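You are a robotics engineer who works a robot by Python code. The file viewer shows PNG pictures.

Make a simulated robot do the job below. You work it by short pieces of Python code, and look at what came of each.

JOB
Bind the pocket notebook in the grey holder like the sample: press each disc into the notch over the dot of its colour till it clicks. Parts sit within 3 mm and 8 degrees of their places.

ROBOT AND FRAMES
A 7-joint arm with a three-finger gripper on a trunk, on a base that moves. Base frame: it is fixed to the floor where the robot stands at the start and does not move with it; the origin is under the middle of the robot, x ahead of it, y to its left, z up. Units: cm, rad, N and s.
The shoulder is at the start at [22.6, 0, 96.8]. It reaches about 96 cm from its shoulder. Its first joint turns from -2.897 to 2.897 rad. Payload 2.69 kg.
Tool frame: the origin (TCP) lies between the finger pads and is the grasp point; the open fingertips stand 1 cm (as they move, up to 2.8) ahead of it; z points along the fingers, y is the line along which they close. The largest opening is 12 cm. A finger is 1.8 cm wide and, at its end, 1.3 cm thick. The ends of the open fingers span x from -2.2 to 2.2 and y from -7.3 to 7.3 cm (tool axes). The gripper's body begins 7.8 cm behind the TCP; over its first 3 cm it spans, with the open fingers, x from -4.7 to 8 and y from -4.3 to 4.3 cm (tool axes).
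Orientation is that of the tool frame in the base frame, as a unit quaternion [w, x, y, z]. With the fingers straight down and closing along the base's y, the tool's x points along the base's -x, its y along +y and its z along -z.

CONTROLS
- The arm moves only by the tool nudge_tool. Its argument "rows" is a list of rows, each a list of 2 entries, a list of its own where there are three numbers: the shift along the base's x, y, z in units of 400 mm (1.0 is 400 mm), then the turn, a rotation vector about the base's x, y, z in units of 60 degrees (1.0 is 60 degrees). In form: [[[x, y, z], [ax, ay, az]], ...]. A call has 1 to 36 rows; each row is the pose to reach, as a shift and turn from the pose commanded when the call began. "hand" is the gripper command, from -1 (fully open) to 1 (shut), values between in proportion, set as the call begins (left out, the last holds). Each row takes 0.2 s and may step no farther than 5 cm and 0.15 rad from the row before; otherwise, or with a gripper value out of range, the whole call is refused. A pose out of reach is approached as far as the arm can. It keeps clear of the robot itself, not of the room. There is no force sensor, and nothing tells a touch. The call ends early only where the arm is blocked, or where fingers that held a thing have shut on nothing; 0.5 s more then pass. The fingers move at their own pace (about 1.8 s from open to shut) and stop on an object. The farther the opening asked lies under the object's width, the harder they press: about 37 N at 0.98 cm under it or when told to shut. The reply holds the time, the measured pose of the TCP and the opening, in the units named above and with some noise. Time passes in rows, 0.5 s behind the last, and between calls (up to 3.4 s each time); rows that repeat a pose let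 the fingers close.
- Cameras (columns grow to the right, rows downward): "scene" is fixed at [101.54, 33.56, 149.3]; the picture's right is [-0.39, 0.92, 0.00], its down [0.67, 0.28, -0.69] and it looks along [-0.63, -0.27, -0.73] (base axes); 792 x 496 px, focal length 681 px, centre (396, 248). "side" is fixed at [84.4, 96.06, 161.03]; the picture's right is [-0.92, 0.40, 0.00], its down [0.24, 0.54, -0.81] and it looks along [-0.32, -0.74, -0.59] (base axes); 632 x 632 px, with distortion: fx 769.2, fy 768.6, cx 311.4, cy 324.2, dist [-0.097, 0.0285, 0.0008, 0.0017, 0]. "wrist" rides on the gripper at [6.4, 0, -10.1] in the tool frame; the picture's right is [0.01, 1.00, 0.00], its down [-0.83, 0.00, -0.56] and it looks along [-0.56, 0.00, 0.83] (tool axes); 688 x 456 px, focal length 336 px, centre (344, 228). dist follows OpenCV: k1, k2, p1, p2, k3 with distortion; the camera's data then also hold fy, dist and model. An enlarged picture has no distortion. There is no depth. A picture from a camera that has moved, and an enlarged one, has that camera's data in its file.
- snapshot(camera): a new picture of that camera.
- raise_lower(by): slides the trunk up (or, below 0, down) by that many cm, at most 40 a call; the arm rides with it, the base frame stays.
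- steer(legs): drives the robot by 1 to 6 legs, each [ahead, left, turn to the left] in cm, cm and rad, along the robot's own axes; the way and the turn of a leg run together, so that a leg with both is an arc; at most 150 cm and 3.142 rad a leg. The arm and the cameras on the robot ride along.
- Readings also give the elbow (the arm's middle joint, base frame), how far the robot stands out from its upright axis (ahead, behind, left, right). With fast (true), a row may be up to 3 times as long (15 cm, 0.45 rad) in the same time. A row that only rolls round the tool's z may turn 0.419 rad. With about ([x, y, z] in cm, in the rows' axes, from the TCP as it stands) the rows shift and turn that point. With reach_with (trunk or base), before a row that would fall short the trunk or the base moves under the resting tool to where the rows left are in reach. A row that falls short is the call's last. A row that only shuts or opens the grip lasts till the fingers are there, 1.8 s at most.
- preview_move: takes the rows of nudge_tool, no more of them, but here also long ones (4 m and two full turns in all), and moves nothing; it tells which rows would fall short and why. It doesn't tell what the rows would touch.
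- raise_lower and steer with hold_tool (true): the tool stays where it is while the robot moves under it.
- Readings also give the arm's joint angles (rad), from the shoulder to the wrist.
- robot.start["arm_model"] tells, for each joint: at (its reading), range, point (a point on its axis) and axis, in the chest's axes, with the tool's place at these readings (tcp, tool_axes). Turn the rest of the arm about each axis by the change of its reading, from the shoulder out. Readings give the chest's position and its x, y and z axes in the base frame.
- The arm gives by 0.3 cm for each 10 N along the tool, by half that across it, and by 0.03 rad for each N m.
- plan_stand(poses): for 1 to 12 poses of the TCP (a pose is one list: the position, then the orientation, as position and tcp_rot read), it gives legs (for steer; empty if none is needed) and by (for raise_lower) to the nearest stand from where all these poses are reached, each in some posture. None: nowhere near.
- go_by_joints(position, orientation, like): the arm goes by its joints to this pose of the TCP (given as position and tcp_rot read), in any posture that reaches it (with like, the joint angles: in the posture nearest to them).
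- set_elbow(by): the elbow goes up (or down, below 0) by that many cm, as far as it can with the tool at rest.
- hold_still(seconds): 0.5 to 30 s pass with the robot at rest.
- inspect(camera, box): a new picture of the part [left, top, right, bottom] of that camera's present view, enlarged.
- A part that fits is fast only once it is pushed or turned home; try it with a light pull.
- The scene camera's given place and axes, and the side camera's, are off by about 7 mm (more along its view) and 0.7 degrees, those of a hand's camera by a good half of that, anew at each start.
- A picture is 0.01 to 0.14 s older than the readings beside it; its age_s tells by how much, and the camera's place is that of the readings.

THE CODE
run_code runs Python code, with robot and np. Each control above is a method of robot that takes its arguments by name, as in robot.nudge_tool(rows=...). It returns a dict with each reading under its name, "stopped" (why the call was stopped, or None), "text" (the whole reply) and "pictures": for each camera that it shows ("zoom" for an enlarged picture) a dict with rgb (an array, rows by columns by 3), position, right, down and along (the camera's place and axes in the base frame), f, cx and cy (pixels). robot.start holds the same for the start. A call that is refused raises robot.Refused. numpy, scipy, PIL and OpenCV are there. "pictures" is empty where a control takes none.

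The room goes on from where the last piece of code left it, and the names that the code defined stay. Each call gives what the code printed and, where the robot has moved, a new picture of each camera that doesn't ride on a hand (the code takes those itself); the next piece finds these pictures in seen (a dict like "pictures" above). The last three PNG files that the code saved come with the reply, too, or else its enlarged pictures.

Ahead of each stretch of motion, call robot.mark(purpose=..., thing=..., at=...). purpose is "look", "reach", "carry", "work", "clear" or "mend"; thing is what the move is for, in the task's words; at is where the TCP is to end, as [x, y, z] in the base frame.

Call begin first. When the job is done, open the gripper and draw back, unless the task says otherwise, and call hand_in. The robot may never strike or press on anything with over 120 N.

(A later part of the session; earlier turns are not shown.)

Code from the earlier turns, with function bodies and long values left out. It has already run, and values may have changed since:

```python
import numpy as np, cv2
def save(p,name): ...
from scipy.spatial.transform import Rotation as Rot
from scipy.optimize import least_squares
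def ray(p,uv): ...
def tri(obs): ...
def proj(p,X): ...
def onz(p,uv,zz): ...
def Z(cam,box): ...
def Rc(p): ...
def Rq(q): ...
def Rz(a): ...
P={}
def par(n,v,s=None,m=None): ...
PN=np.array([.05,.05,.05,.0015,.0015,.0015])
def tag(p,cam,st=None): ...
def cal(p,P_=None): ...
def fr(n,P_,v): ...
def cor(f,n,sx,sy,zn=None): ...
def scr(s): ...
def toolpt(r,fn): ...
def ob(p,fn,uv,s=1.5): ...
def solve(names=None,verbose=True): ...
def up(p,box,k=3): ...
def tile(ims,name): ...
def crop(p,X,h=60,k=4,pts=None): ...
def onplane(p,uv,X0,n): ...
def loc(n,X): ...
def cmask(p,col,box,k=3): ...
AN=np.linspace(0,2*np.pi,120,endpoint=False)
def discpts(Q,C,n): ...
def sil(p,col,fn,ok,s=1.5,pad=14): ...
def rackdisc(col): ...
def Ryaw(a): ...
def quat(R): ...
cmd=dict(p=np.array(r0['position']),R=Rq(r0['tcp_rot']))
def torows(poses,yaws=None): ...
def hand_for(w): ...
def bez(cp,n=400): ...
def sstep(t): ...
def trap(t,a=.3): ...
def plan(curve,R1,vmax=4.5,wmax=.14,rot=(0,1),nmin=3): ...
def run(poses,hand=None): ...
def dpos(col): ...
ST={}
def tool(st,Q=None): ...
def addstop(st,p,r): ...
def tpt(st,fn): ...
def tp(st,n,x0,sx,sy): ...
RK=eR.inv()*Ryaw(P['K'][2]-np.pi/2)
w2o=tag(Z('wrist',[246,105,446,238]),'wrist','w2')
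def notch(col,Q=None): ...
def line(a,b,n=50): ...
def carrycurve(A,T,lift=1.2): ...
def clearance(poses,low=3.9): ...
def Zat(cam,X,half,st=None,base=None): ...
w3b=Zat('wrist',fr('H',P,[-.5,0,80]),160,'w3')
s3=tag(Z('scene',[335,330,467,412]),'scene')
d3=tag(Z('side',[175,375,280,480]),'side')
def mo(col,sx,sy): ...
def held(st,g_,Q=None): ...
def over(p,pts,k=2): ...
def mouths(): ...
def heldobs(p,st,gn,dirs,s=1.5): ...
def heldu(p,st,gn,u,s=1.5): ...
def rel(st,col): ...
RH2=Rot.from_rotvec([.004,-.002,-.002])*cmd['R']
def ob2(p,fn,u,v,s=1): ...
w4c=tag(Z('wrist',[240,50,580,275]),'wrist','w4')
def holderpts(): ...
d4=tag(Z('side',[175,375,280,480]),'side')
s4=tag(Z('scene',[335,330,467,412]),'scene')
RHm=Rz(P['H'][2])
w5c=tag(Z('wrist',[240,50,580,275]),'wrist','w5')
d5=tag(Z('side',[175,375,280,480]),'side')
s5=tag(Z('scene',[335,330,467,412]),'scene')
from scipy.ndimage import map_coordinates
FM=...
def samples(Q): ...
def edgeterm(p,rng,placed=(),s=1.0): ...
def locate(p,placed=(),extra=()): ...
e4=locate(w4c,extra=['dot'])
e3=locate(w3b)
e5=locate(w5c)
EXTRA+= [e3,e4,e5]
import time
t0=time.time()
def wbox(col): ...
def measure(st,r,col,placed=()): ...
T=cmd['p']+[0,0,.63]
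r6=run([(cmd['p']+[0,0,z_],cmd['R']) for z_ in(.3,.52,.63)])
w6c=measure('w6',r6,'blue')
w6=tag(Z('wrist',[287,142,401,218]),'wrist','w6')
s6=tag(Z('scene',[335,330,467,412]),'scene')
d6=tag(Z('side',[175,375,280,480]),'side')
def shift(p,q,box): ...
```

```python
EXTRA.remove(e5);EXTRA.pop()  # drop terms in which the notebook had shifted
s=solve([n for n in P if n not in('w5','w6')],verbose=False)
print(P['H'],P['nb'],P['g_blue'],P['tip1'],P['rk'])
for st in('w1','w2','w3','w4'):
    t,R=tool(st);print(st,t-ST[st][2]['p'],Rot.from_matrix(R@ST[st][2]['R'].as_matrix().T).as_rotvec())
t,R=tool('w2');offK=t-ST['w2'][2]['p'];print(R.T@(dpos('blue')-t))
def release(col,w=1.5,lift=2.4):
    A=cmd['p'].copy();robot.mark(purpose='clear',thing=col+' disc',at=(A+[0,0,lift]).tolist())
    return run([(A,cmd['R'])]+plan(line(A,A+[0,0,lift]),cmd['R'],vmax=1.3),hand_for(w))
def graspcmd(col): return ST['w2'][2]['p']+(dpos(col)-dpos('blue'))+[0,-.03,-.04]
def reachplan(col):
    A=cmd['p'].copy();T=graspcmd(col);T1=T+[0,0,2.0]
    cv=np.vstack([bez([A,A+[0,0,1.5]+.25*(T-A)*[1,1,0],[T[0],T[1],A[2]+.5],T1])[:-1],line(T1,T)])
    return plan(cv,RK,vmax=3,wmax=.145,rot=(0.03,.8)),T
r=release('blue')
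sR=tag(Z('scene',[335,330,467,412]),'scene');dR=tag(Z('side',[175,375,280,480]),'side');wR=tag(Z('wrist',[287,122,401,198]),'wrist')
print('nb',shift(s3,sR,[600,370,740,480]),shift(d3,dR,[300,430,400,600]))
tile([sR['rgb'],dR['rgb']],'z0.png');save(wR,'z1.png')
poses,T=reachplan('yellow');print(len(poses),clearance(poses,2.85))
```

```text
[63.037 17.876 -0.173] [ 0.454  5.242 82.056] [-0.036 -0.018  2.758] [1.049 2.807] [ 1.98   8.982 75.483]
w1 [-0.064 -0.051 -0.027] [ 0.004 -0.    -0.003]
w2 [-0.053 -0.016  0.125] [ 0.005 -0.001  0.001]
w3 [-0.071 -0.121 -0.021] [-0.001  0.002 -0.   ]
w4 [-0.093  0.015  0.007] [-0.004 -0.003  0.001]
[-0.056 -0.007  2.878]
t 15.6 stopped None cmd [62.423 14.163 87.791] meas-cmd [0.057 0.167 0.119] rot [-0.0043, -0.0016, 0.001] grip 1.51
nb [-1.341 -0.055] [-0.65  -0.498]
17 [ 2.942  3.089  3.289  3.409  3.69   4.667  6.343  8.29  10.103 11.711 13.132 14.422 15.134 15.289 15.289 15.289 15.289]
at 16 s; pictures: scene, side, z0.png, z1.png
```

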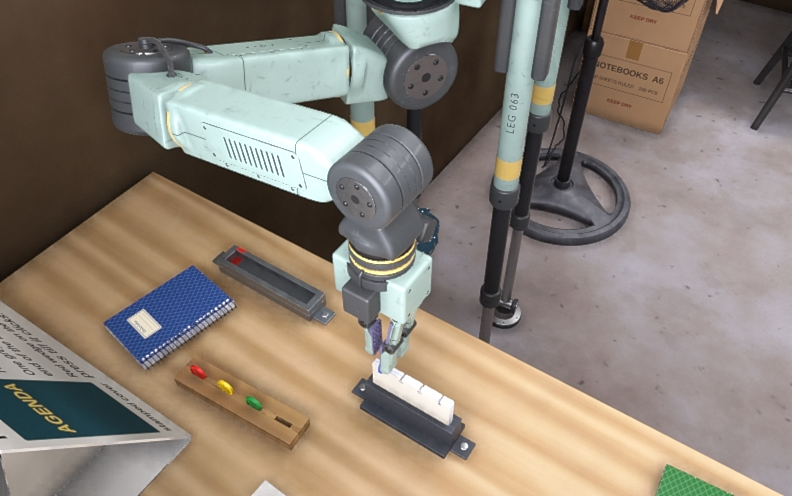

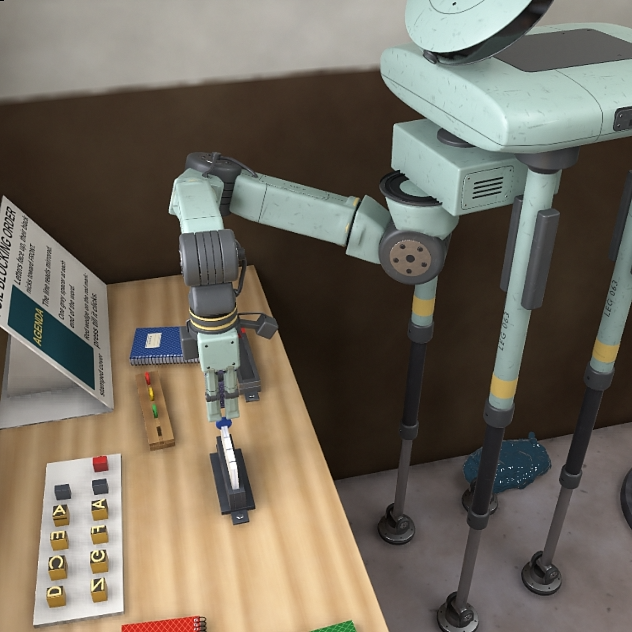

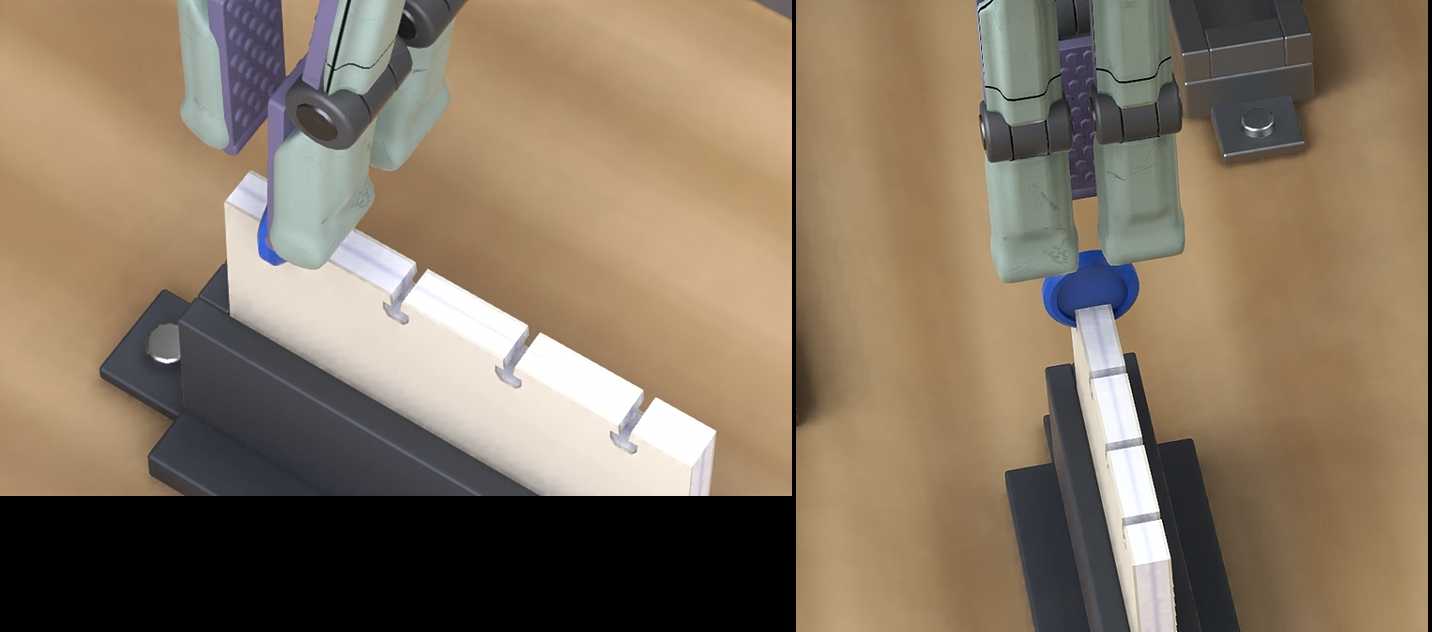

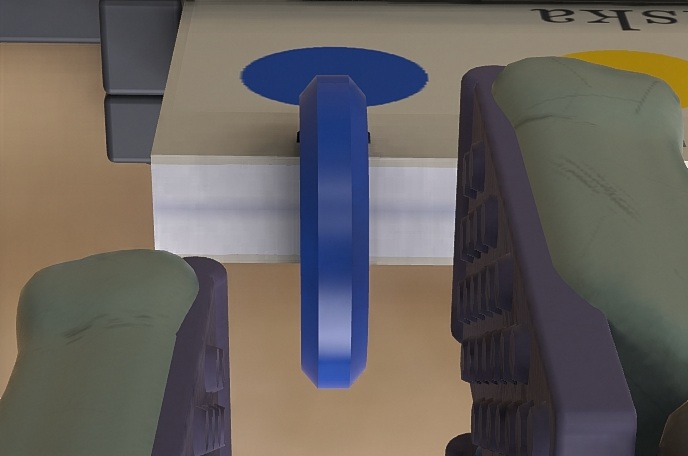

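```python
print(np.array([p-T for p,_ in poses])[-6:])
robot.mark(purpose='reach',thing='yellow disc',at=T.tolist())
r7=run(poses,hand_for(2.0));print(r7['elbow'],r7['joint angles'])
def extent(p,col,box):
    m=cmask(p,col,box);n,lab,st,_=cv2.connectedComponentsWithStats(m);k=1+np.argmax(st[1:,4]);x,y,w_,h_=st[k,:4]/3
    return np.array([box[0]+x+w_/2,box[1]+y,box[1]+y+h_])
w7=tag(Z('wrist',[246,105,446,238]),'wrist','w7')
print(extent(w2o,'blue',[270,130,400,430]),extent(w7,'yellow',[270,130,400,430]))
tile([w2o['rgb'],w7['rgb']],'z0.png')
```

```text
[[-0.347  0.9    5.038]
 [-0.06   0.156  3.34 ]
 [ 0.     0.     1.886]
 [ 0.     0.     0.838]
 [ 0.     0.     0.21 ]
 [ 0.     0.     0.   ]]
t 19.3 stopped None cmd [69.579 -4.396 78.716] meas-cmd [-0.129 -0.064 -0.156] rot [-0.0031, 0.0046, 0.0026] grip 2.0
[43.17, -29.11, 102.32] [1.051, 1.733, -1.546, 1.904, -1.412, 1.55, -0.613]
[332.667 181.333 378.   ] [332.667 174.333 378.   ]
at 19 s; pictures: scene, side, z0.png
```

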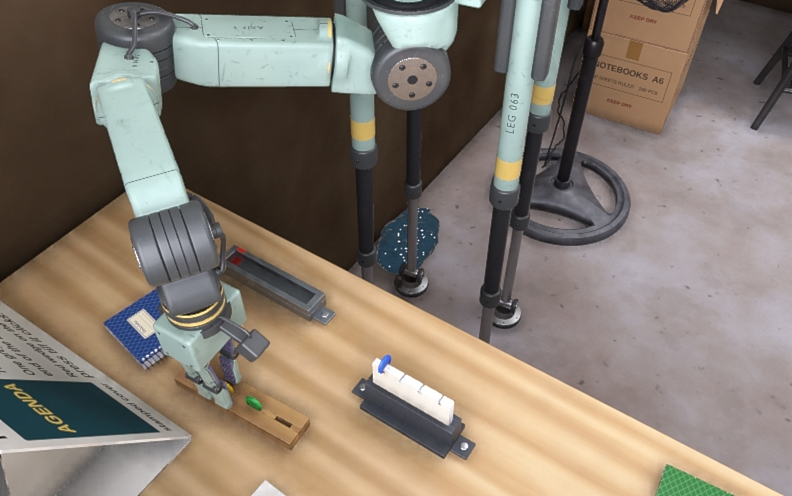

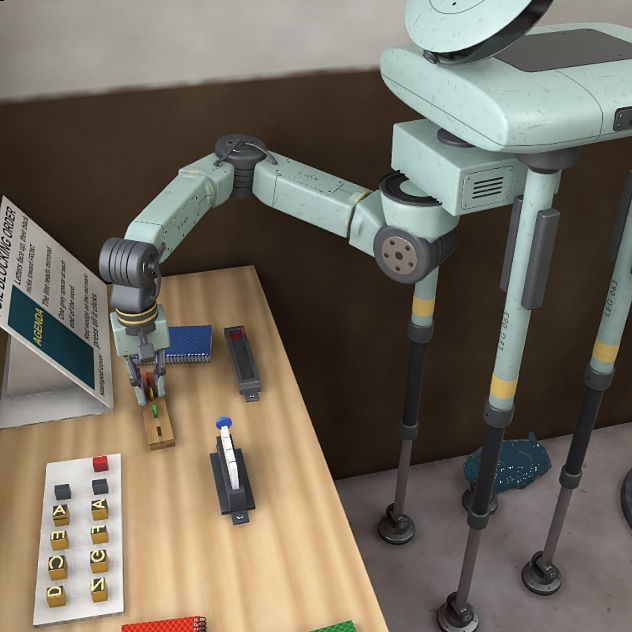

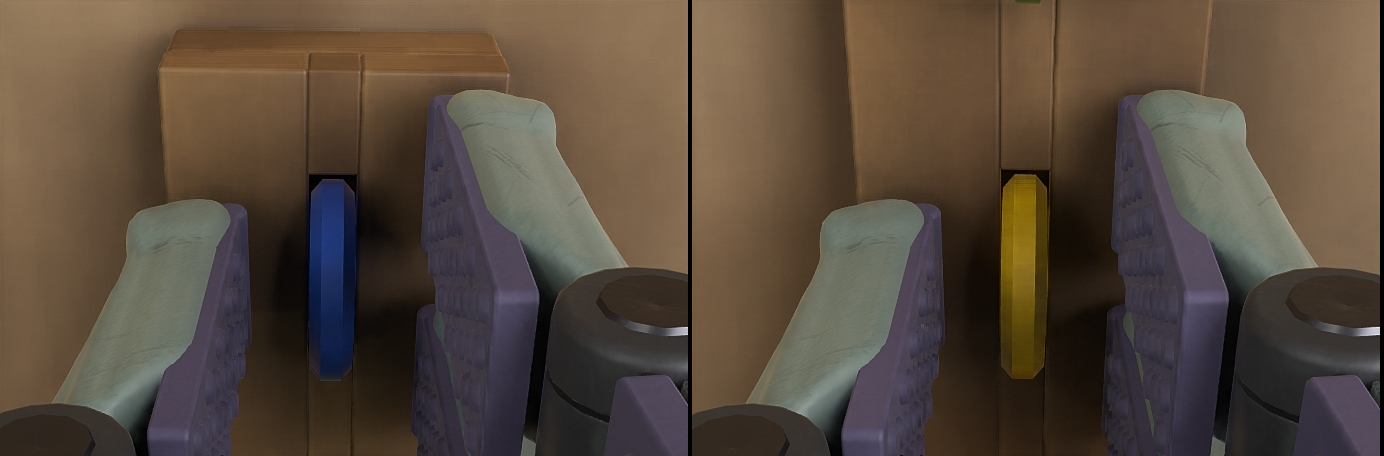

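```python
def grip(col):
    r=run([(cmd['p'],cmd['R'])],1.0);assert .35<r['grip_width']<.7;return r
def carryplan(col,gz):
    A=cmd['p'].copy();T=ST['w5'][2]['p']+notch(col)-notch('blue');T[2]=P['nb'][2]+1.45+gz
    A1=A+[0,0,1.2];T1=T+[0,0,1.2]
    cv=np.vstack([line(A,A1)[:-1],bez([A1,[A[0],A[1],T[2]+3],T1+[0,0,4.5],T1])[:-1],line(T1,T)])
    return plan(cv,RH2,vmax=3,wmax=.145,rot=(.16,.84)),T
def clear2(poses,placed,gz):
    ob_=np.vstack([discpts(P,notch(c_)+[0,0,.42],RHm[:,1]) for c_ in placed])
    body=np.vstack([[[x,y,2.85] for x in np.linspace(-2.3,2.3,12) for y in np.linspace(-1.6,1.6,9)],np.c_[1.2*np.cos(AN),0*AN,gz+1.2*np.sin(AN)]])
    from scipy.spatial import cKDTree
    k=cKDTree(ob_);return np.array([k.query(p+R.apply(body))[0].min() for p,R in poses])
poses,T=carryplan('yellow',2.62);c1=clearance(poses);c2=clear2(poses,['blue'],2.62);print(len(poses),c1,c2);print(np.array([p-T for p,_ in poses])[-7:])
assert c2.min()>.6
grip('yellow')
robot.mark(purpose='carry',thing='yellow disc',at=T.tolist())
r8=run(poses)
par('g_yellow',[.05,-.02,2.62],.1)
w8c=measure('w8',r8,'yellow',['blue']);w8=tag(Z('wrist',[287,142,401,218]),'wrist','w8');d8=tag(Z('side',[175,375,280,480]),'side')
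print(extent(w8,'yellow',[270,60,400,456]))
tile([over(w8,np.vstack([held('w8',P['g_yellow'])[::2],mouths()]))],'z0.png');tile([over(w8c,samples(P)[0])],'z1.png')
tile([crop(d8,notch('yellow')+[0,0,1],70,5,np.vstack([held('w8',P['g_yellow'])[::3],mouths()]))],'z2.png')
```

```text
20 [15.289 15.289 15.276 15.078 14.521 13.509 12.197 10.762  9.101  7.452  5.972  5.03   4.594  3.805  3.286  2.662  1.75   0.875  0.346  0.17 ] [17.481 17.312 17.046 16.557 15.718 14.485 13.022 11.358  9.448  7.534  5.75   4.213  3.183  2.564  1.879  2.058  1.436  0.873  0.717  0.717]
[[ 1.29  -4.045  3.303]
 [ 0.707 -2.216  3.048]
 [ 0.258 -0.808  2.492]
 [ 0.017 -0.054  1.58 ]
 [ 0.     0.     0.705]
 [ 0.     0.     0.176]
 [ 0.     0.     0.   ]]
t 20.3 stopped None cmd [69.579 -4.396 78.716] meas-cmd [-0.139 -0.074 -0.156] rot [-0.0032, 0.0017, 0.0026] grip 0.52
t 24.6 stopped None cmd [62.86  16.664 86.126] meas-cmd [0.02  0.046 0.044] rot [-0.0018, 0.0042, -0.001] grip 0.52
 locate w8 139 mad 0.13 [0.192, -0.1297, 0.0244, -0.0021, -0.0033, -0.0002]
w8 disc rel notch [-0.053  0.044  1.556] tool-cmd (holder axes) [-0.04   0.031  0.106] rot [-0.005 -0.001  0.001]
[338.667  84.667 439.333]
at 25 s; pictures: scene, side, z0.png, z1.png, z2.png
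```

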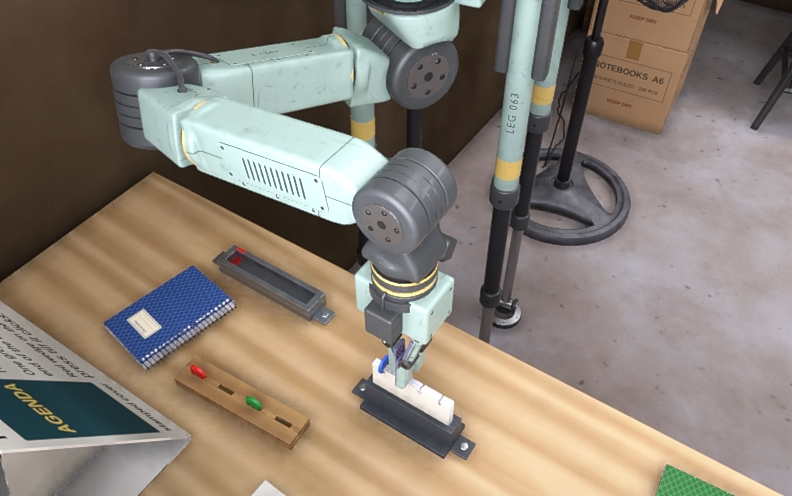

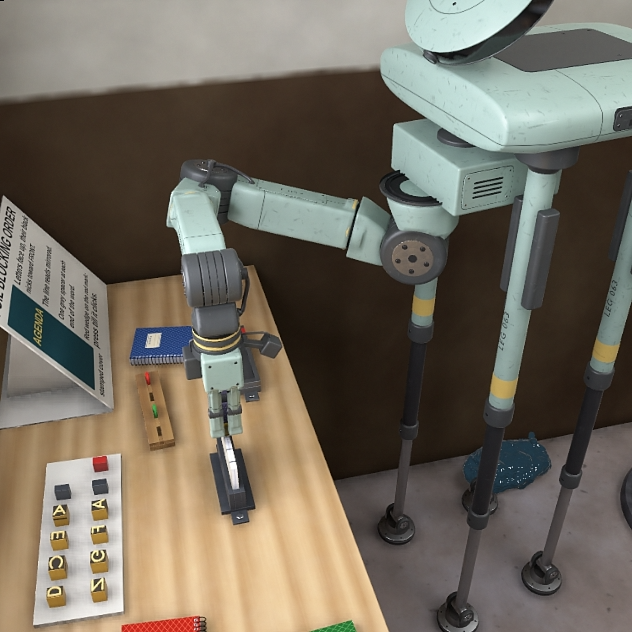

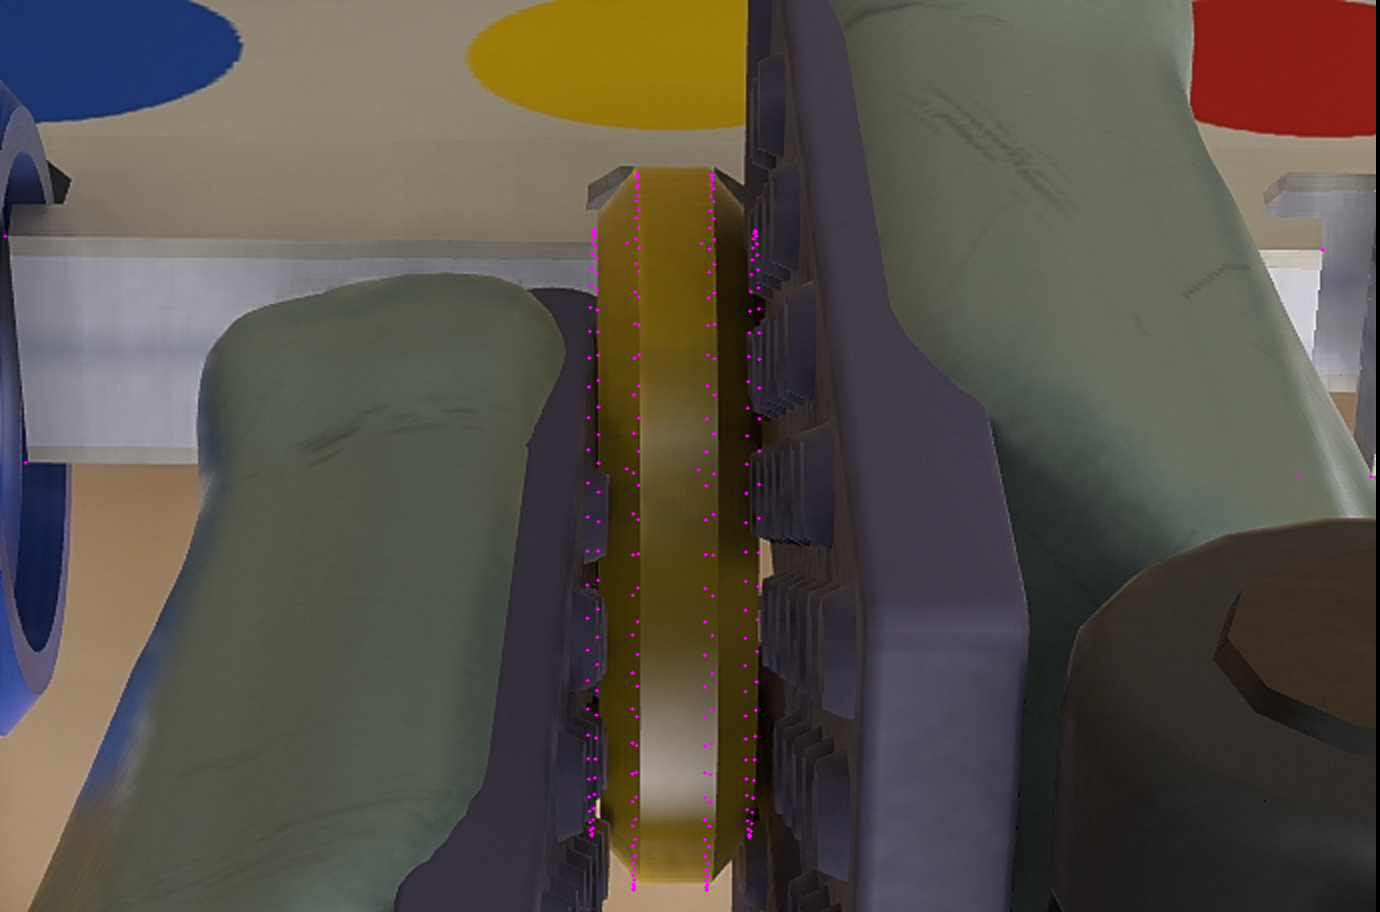

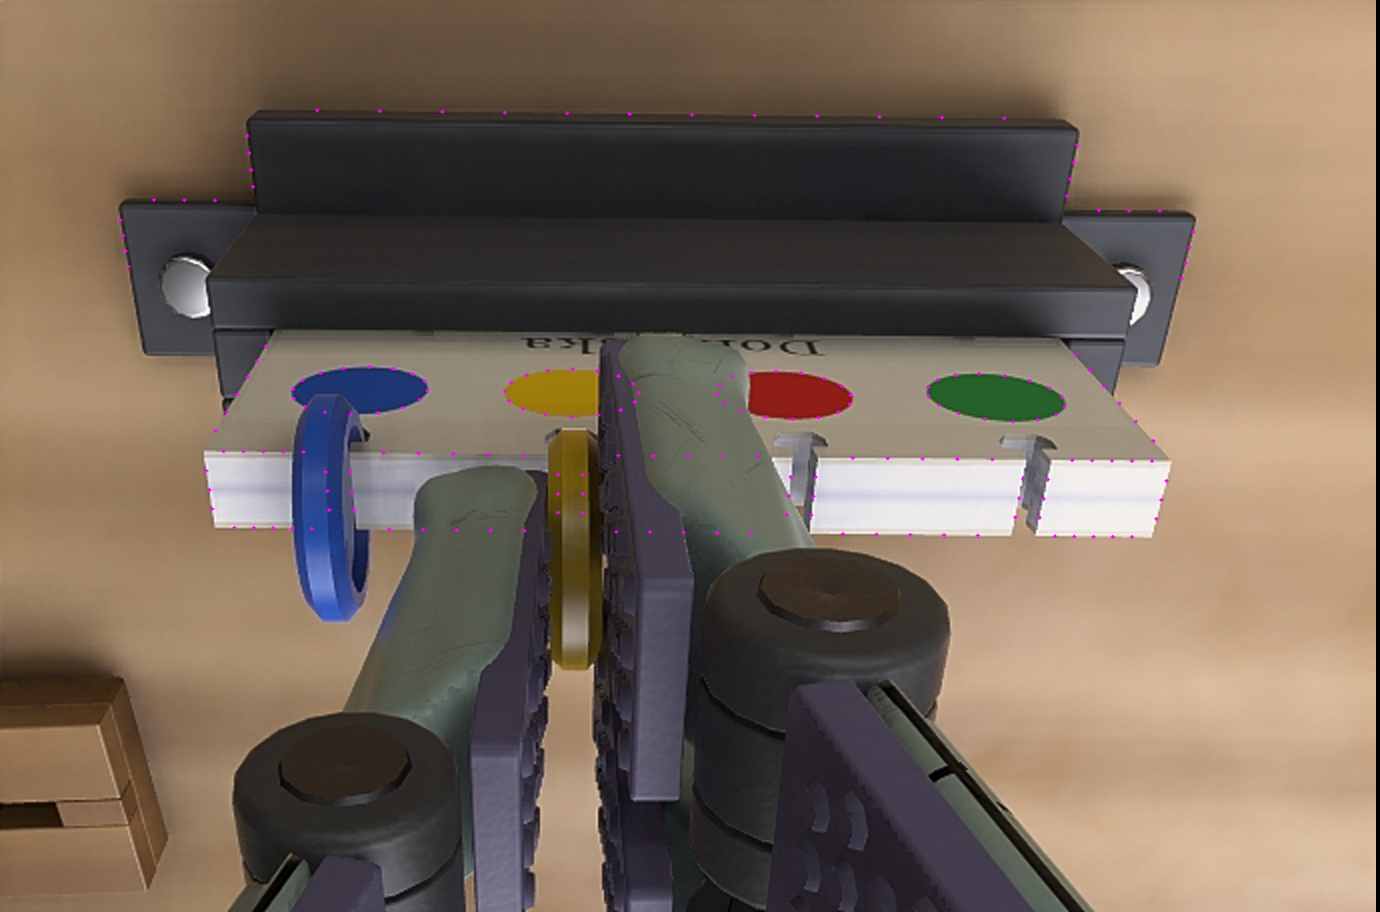

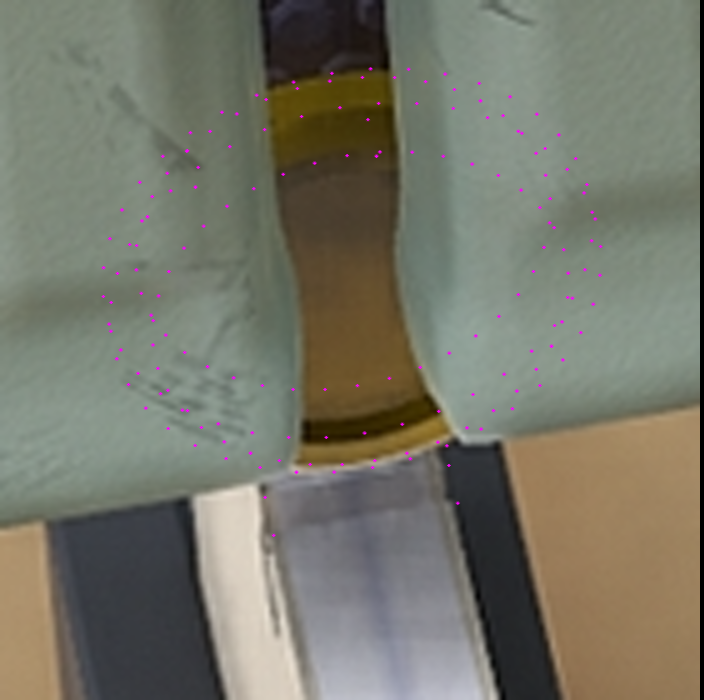

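```python
def press(col,relv,give=.47):
    A=cmd['p'].copy();lat=RHm@np.array([-relv[0],-relv[1],0]);d=relv[2]-.40+give
    robot.mark(purpose='work',thing=col+' disc',at=(A+lat-[0,0,relv[2]-.40]).tolist())
    return run([(A+lat-[0,0,d*f],cmd['R']) for f in(.05,.18,.36,.55,.73,.89,1)])
def pull(col,d=.66):
    A=cmd['p'].copy();robot.mark(purpose='work',thing=col+' disc',at=(A+[0,0,d]).tolist())
    return run([(A+[0,0,d*f],cmd['R']) for f in(.48,.83,1)])
def SS(): return tag(Z('scene',[335,330,467,412]),'scene'),tag(Z('side',[175,375,280,480]),'side')
P['g_yellow']=np.array([.072,-.014,2.62])
r9=press('yellow',[-.06,.05,1.556]);w9c=measure('w9',r9,'yellow',['blue']);s9,d9=SS()
print('nb',shift(s3,s9,[600,370,740,480]),shift(d3,d9,[310,500,400,600]))
if rel('w9','yellow')[2]<.5:
    r10=pull('yellow');w10c=measure('w10',r10,'yellow',['blue']);s10,d10=SS()
    print('nb',shift(s9,s10,[600,370,740,480]),shift(d9,d10,[310,500,400,600]),'finger',shift(s9,s10,[340,200,450,370]),shift(d9,d10,[210,220,410,390]))
    tile([s10['rgb'],d10['rgb']],'z0.png');tile([w9c['rgb'],w10c['rgb']],'z1.png')
```

```text
t 26.2 stopped None cmd [62.91  16.605 84.5  ] meas-cmd [-0.02   0.025  0.48 ] rot [0.0018, -0.0002, 0.001] grip 0.52
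 locate w9 135 mad 0.13 [0.1553, 0.1135, 0.0117, 0.0017, -0.0052, -0.0015]
w9 disc rel notch [ 0.016 -0.01   0.442] tool-cmd (holder axes) [-0.009  0.026  0.618] rot [-0.007 -0.    -0.   ]
nb [-2.244 -1.201] [-0.268 -1.343]
t 27.0 stopped None cmd [62.91  16.605 85.16 ] meas-cmd [-0.08   0.145  0.01 ] rot [0.0, 0.002, 0.001] grip 0.52
 locate w10 134 mad 0.15 [0.1619, 0.0109, 0.0157, -0.0005, -0.0063, -0.0007]
w10 disc rel notch [-0.007  0.01   0.482] tool-cmd (holder axes) [-0.029  0.047 -0.002] rot [-0.007  0.001 -0.   ]
nb [ 0.017 -0.065] [-0.077 -0.106] finger [ 1.685 -1.513] [ 0.816 -0.769]
at 27 s; pictures: scene, side, z0.png, z1.png
```

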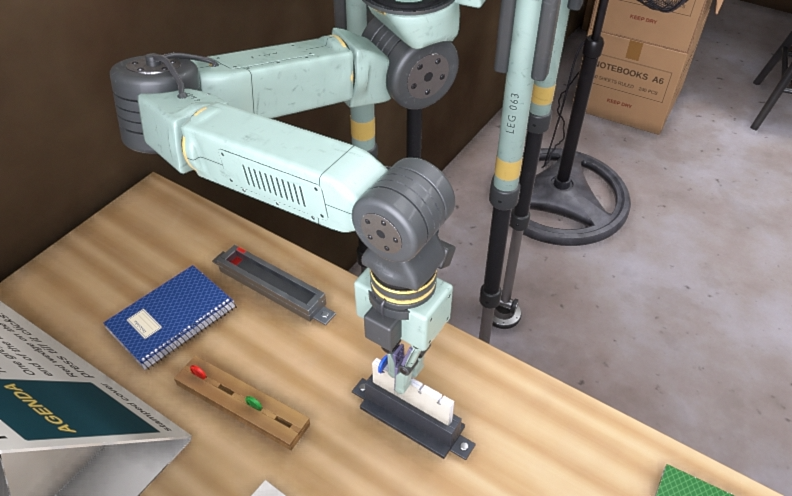

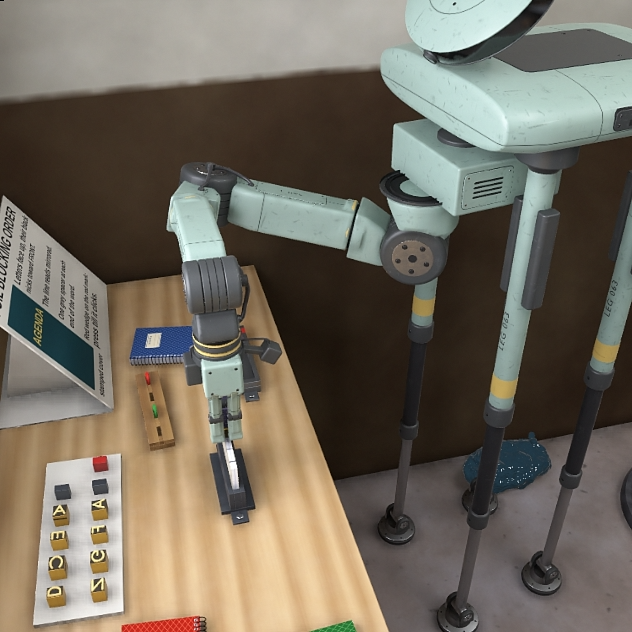

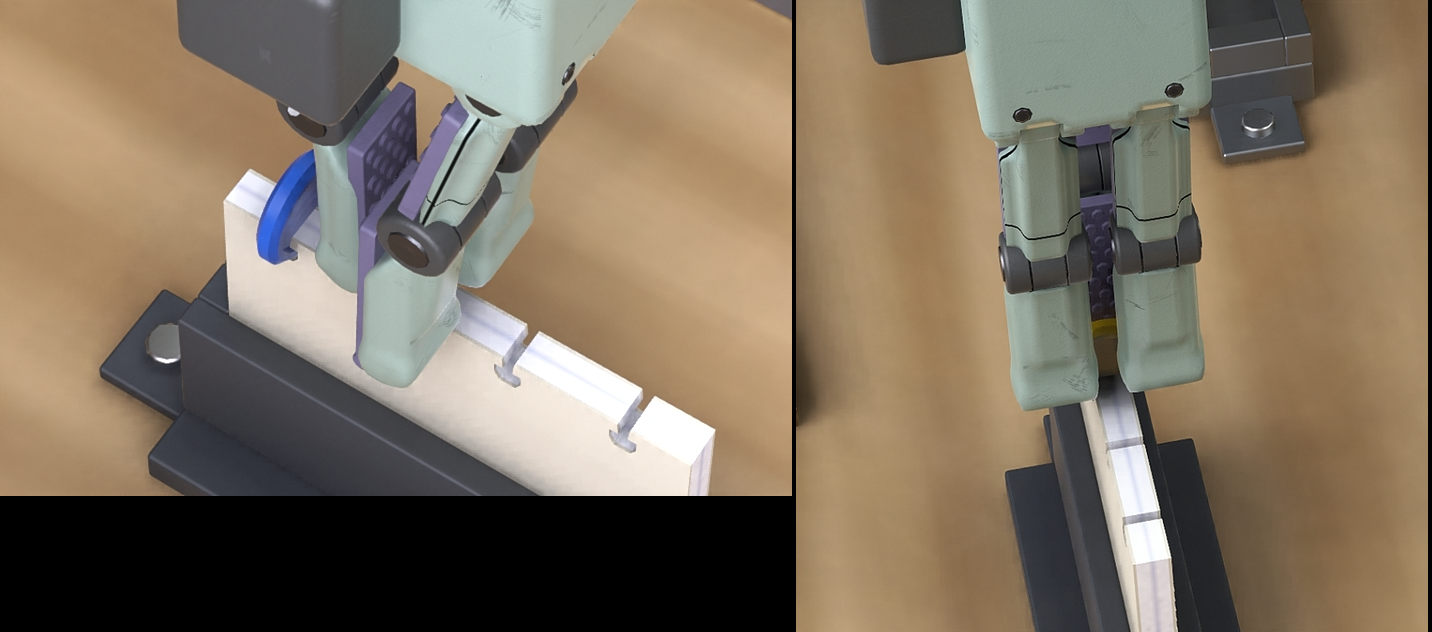

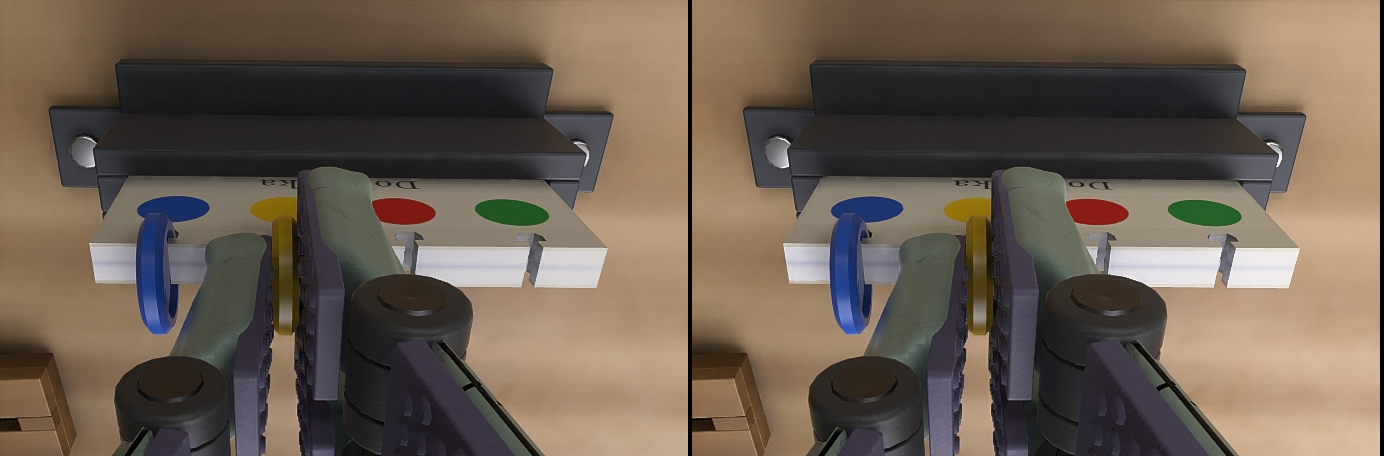

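```python
A=cmd['p'].copy();robot.mark(purpose='work',thing='yellow disc',at=(A+[0,0,.2]).tolist())
r11=run([(A+[0,0,.12],cmd['R']),(A+[0,0,.2],cmd['R'])]);s11,d11=SS()
print('nb',shift(s10,s11,[600,370,740,480]),shift(s10,s11,[210,160,300,280]),shift(d10,d11,[310,500,400,600]),'finger',shift(s10,s11,[340,200,450,370]),shift(d10,d11,[210,220,410,390]))
w11=tag(Z('wrist',wbox('yellow')),'wrist');tile([w10c['rgb'],w11['rgb']],'z0.png')
```

```text
t 27.7 stopped None cmd [62.91  16.605 85.36 ] meas-cmd [-0.01   0.015  0.11 ] rot [0.0, 0.002, 0.001] grip 0.52
nb [-0.137 -4.609] [-0.815 -4.356] [-0.996 -4.687] finger [-0.034 -5.428] [-0.649 -5.199]
at 28 s; pictures: scene, side, z0.png
```

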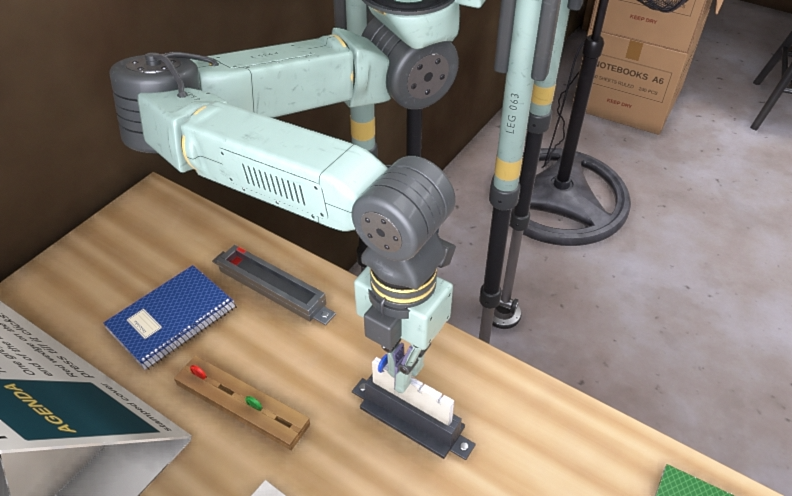

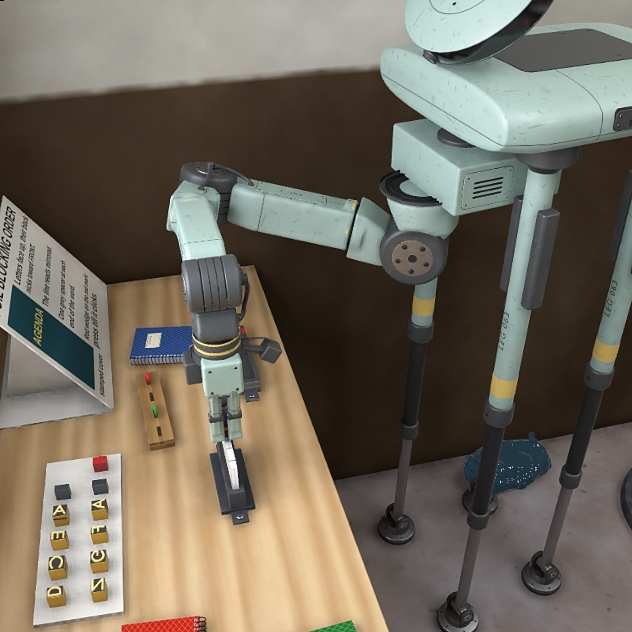

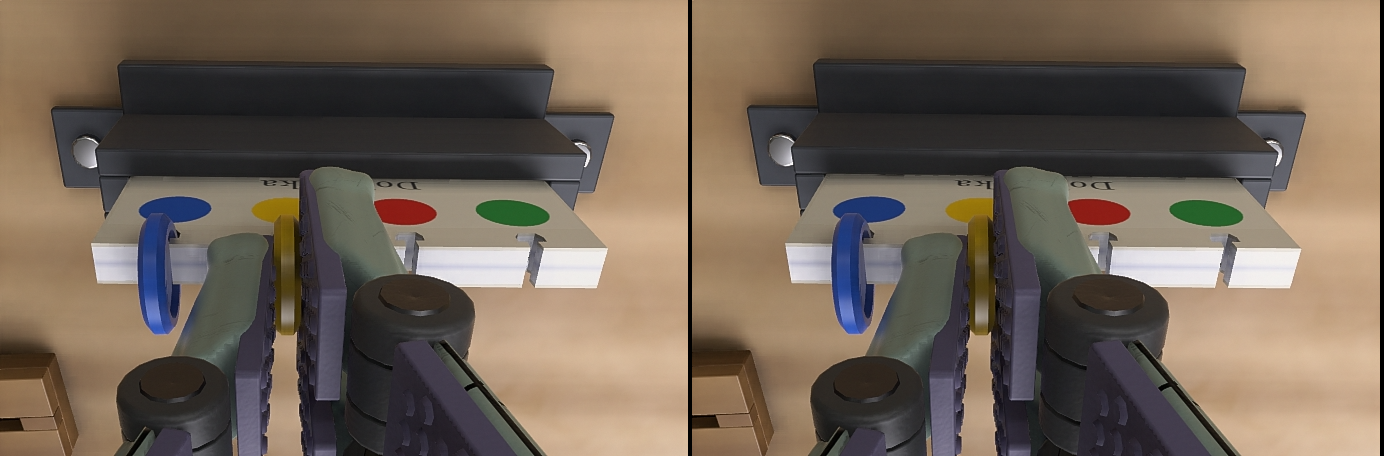

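```python
robot.mark(purpose='work',thing='yellow disc',at=(cmd['p']-[0,0,.2]).tolist())
run([(cmd['p']-[0,0,.2],cmd['R'])])
release('yellow',1.25)
sR,dR=SS();print('nb',shift(s3,sR,[600,370,740,480]),shift(d3,dR,[310,500,400,600]))
tile([sR['rgb'],dR['rgb']],'z0.png')
def graspcmd(col): return ST['w2'][2]['p']+(dpos(col)-dpos('blue'))+[0,.03,0]
poses,T=reachplan('red');print(len(poses),clearance(poses,2.85));print(np.array([p-T for p,_ in poses])[-6:])
assert clearance(poses,2.85).min()>2.3
robot.mark(purpose='reach',thing='red disc',at=T.tolist())
r12=run(poses,hand_for(2.0));print(r12['elbow'])
w12=tag(Z('wrist',[246,105,446,238]),'wrist')
print(extent(w12,'red',[270,130,400,430]))
tile([w7['rgb'],w12['rgb']],'z1.png')
sR,dR=SS();tile([sR['rgb'],dR['rgb']],'z0.png')
```

```text
t 28.2 stopped None cmd [62.91  16.605 85.16 ] meas-cmd [-0.04   0.135  0.05 ] rot [-0.0017, 0.0062, 0.003] grip 0.52
t 29.6 stopped None cmd [62.91  16.605 87.56 ] meas-cmd [-0.01   0.045 -0.05 ] rot [-0.004, 0.0023, 0.001] grip 1.2
nb [-2.77  -0.467] [-1.105 -1.37 ]
17 [ 2.708  2.848  3.042  3.165  3.352  4.295  6.156  8.536 10.954 13.286 15.307 17.318 18.771 19.289 19.3   19.3   19.3  ]
[[-0.498  2.038  5.667]
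 [-0.129  0.529  3.991]
 [-0.003  0.011  2.3  ]
 [ 0.     0.     1.022]
 [ 0.     0.     0.256]
 [ 0.     0.     0.   ]]
t 33.3 stopped None cmd [69.098 -8.697 78.756] meas-cmd [ 0.042  0.057 -0.116] rot [-0.0004, 0.0016, 0.0013] grip 1.98
[40.83, -30.65, 102.74]
[329.167 181.667 383.667]
at 33 s; pictures: scene, side, z1.png, z0.png
```

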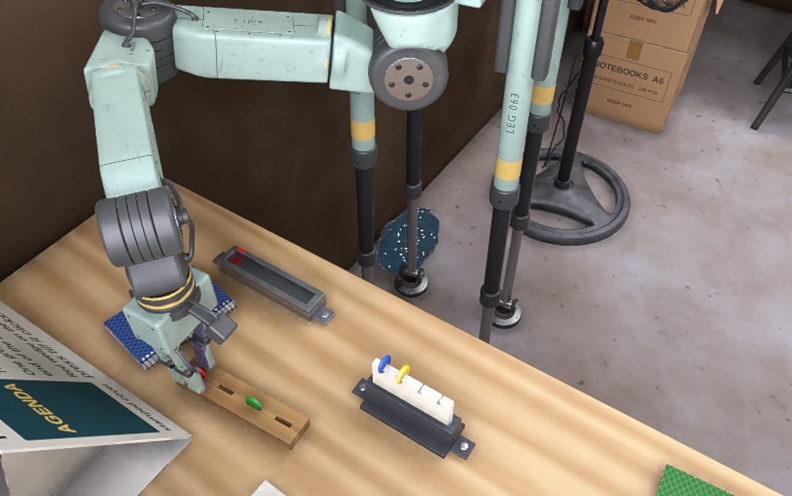

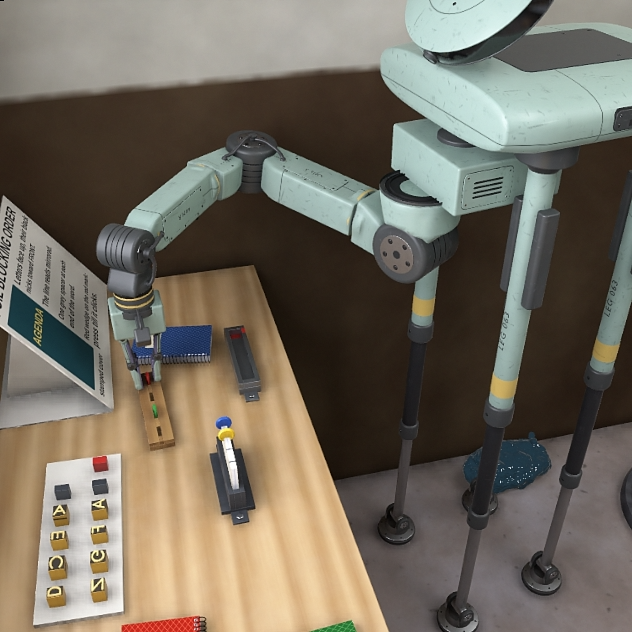

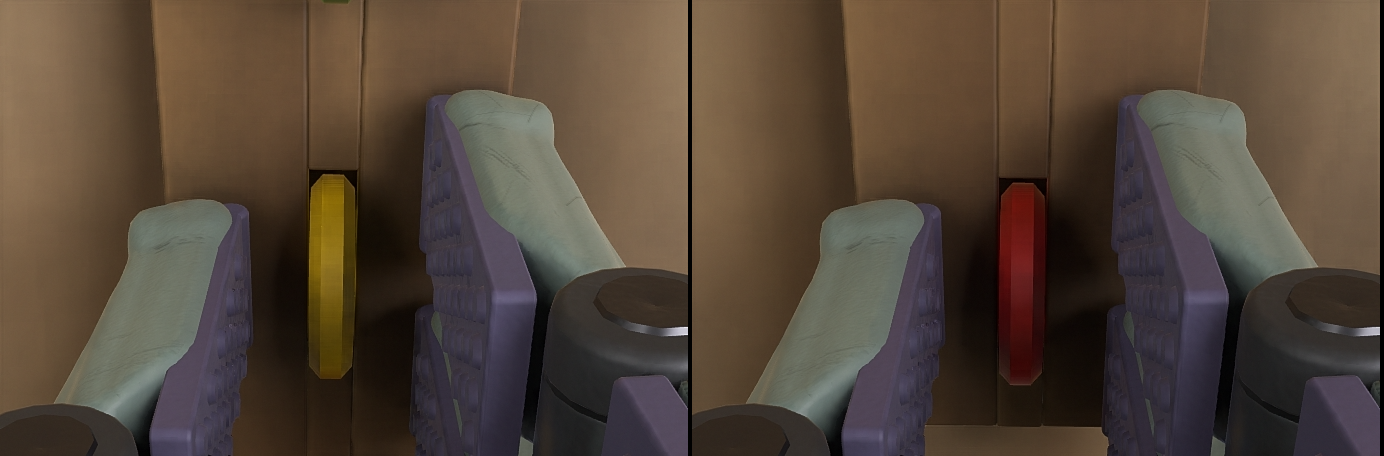

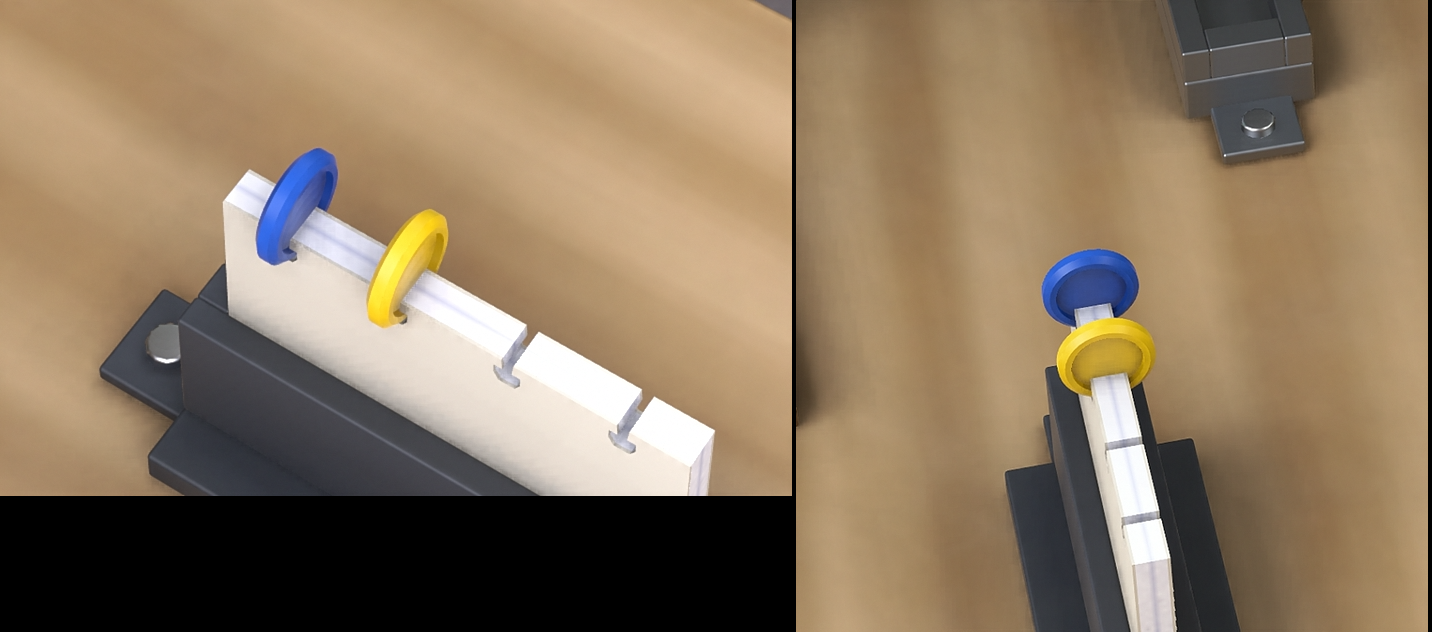

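```python
def carryplan(col,g_):
    A=cmd['p'].copy();T=ST['w9'][2]['p']+notch(col)-notch('yellow')+RHm@[g_[0]-.072,0,0];T[2]=P['nb'][2]+1.42+g_[2]
    A1=A+[0,0,1.2];T1=T+[0,0,1.3]
    cv=np.vstack([line(A,A1)[:-1],bez([A1,[A[0],A[1],T[2]+3],T1+[0,0,4.8],T1])[:-1],line(T1,T)])
    return plan(cv,RH2,vmax=3.2,wmax=.145,rot=(.16,.84)),T
par('g_red',[-.03,-.014,2.66],.1)
poses,T=carryplan('red',P['g_red']);c2=clear2(poses,['blue','yellow'],2.66);print(len(poses),c2);print(np.array([p-T for p,_ in poses])[-7:])
assert c2.min()>.6
grip('red')
robot.mark(purpose='carry',thing='red disc',at=T.tolist())
r13=run(poses)
def hoverlook(st,r,col,placed):
    wc=measure(st,r,col,placed);w_=tag(Z('wrist',[287,142,401,218]),'wrist',st);d_=tag(Z('side',[175,375,280,480]),'side')
    print(extent(w_,col,[270,75,400,456]))
    tile([over(w_,np.vstack([held(st,P['g_'+col])[::2],mouths()]))],'z0.png')
    tile([over(wc,mouths(),1),crop(d_,notch(col)+[0,0,1],70,5,np.vstack([held(st,P['g_'+col])[::3],mouths()]))],'z1.png')
hoverlook('w13',r13,'red',['blue','yellow'])
```

```text
20 [21.291 21.127 20.836 20.145 18.917 17.19  15.187 12.894 10.486  8.179  6.03   4.245  3.3    2.552  2.05   1.848  1.636  0.935  0.668  0.667]
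[[ 1.123 -5.337  3.515]
 [ 0.646 -3.071  3.279]
 [ 0.269 -1.279  2.771]
 [ 0.032 -0.151  1.878]
 [ 0.     0.     0.847]
 [ 0.     0.     0.212]
 [ 0.     0.     0.   ]]
t 34.3 stopped None cmd [69.098 -8.697 78.756] meas-cmd [ 0.042  0.057 -0.116] rot [-0.0004, 0.0016, 0.0013] grip 0.52
t 38.6 stopped None cmd [63.246 19.124 86.136] meas-cmd [ 0.004  0.026 -0.146] rot [-0.002, 0.0022, 0.003] grip 0.52
 locate w13 120 mad 0.15 [0.2657, 0.0347, 0.0474, -0.0023, -0.0072, -0.0011]
w13 disc rel notch [-0.015  0.008  1.375] tool-cmd (holder axes) [-0.042  0.044 -0.045] rot [-0.007 -0.001  0.002]
[339.667  99.667 454.667]
at 39 s; pictures: scene, side, z0.png, z1.png
```

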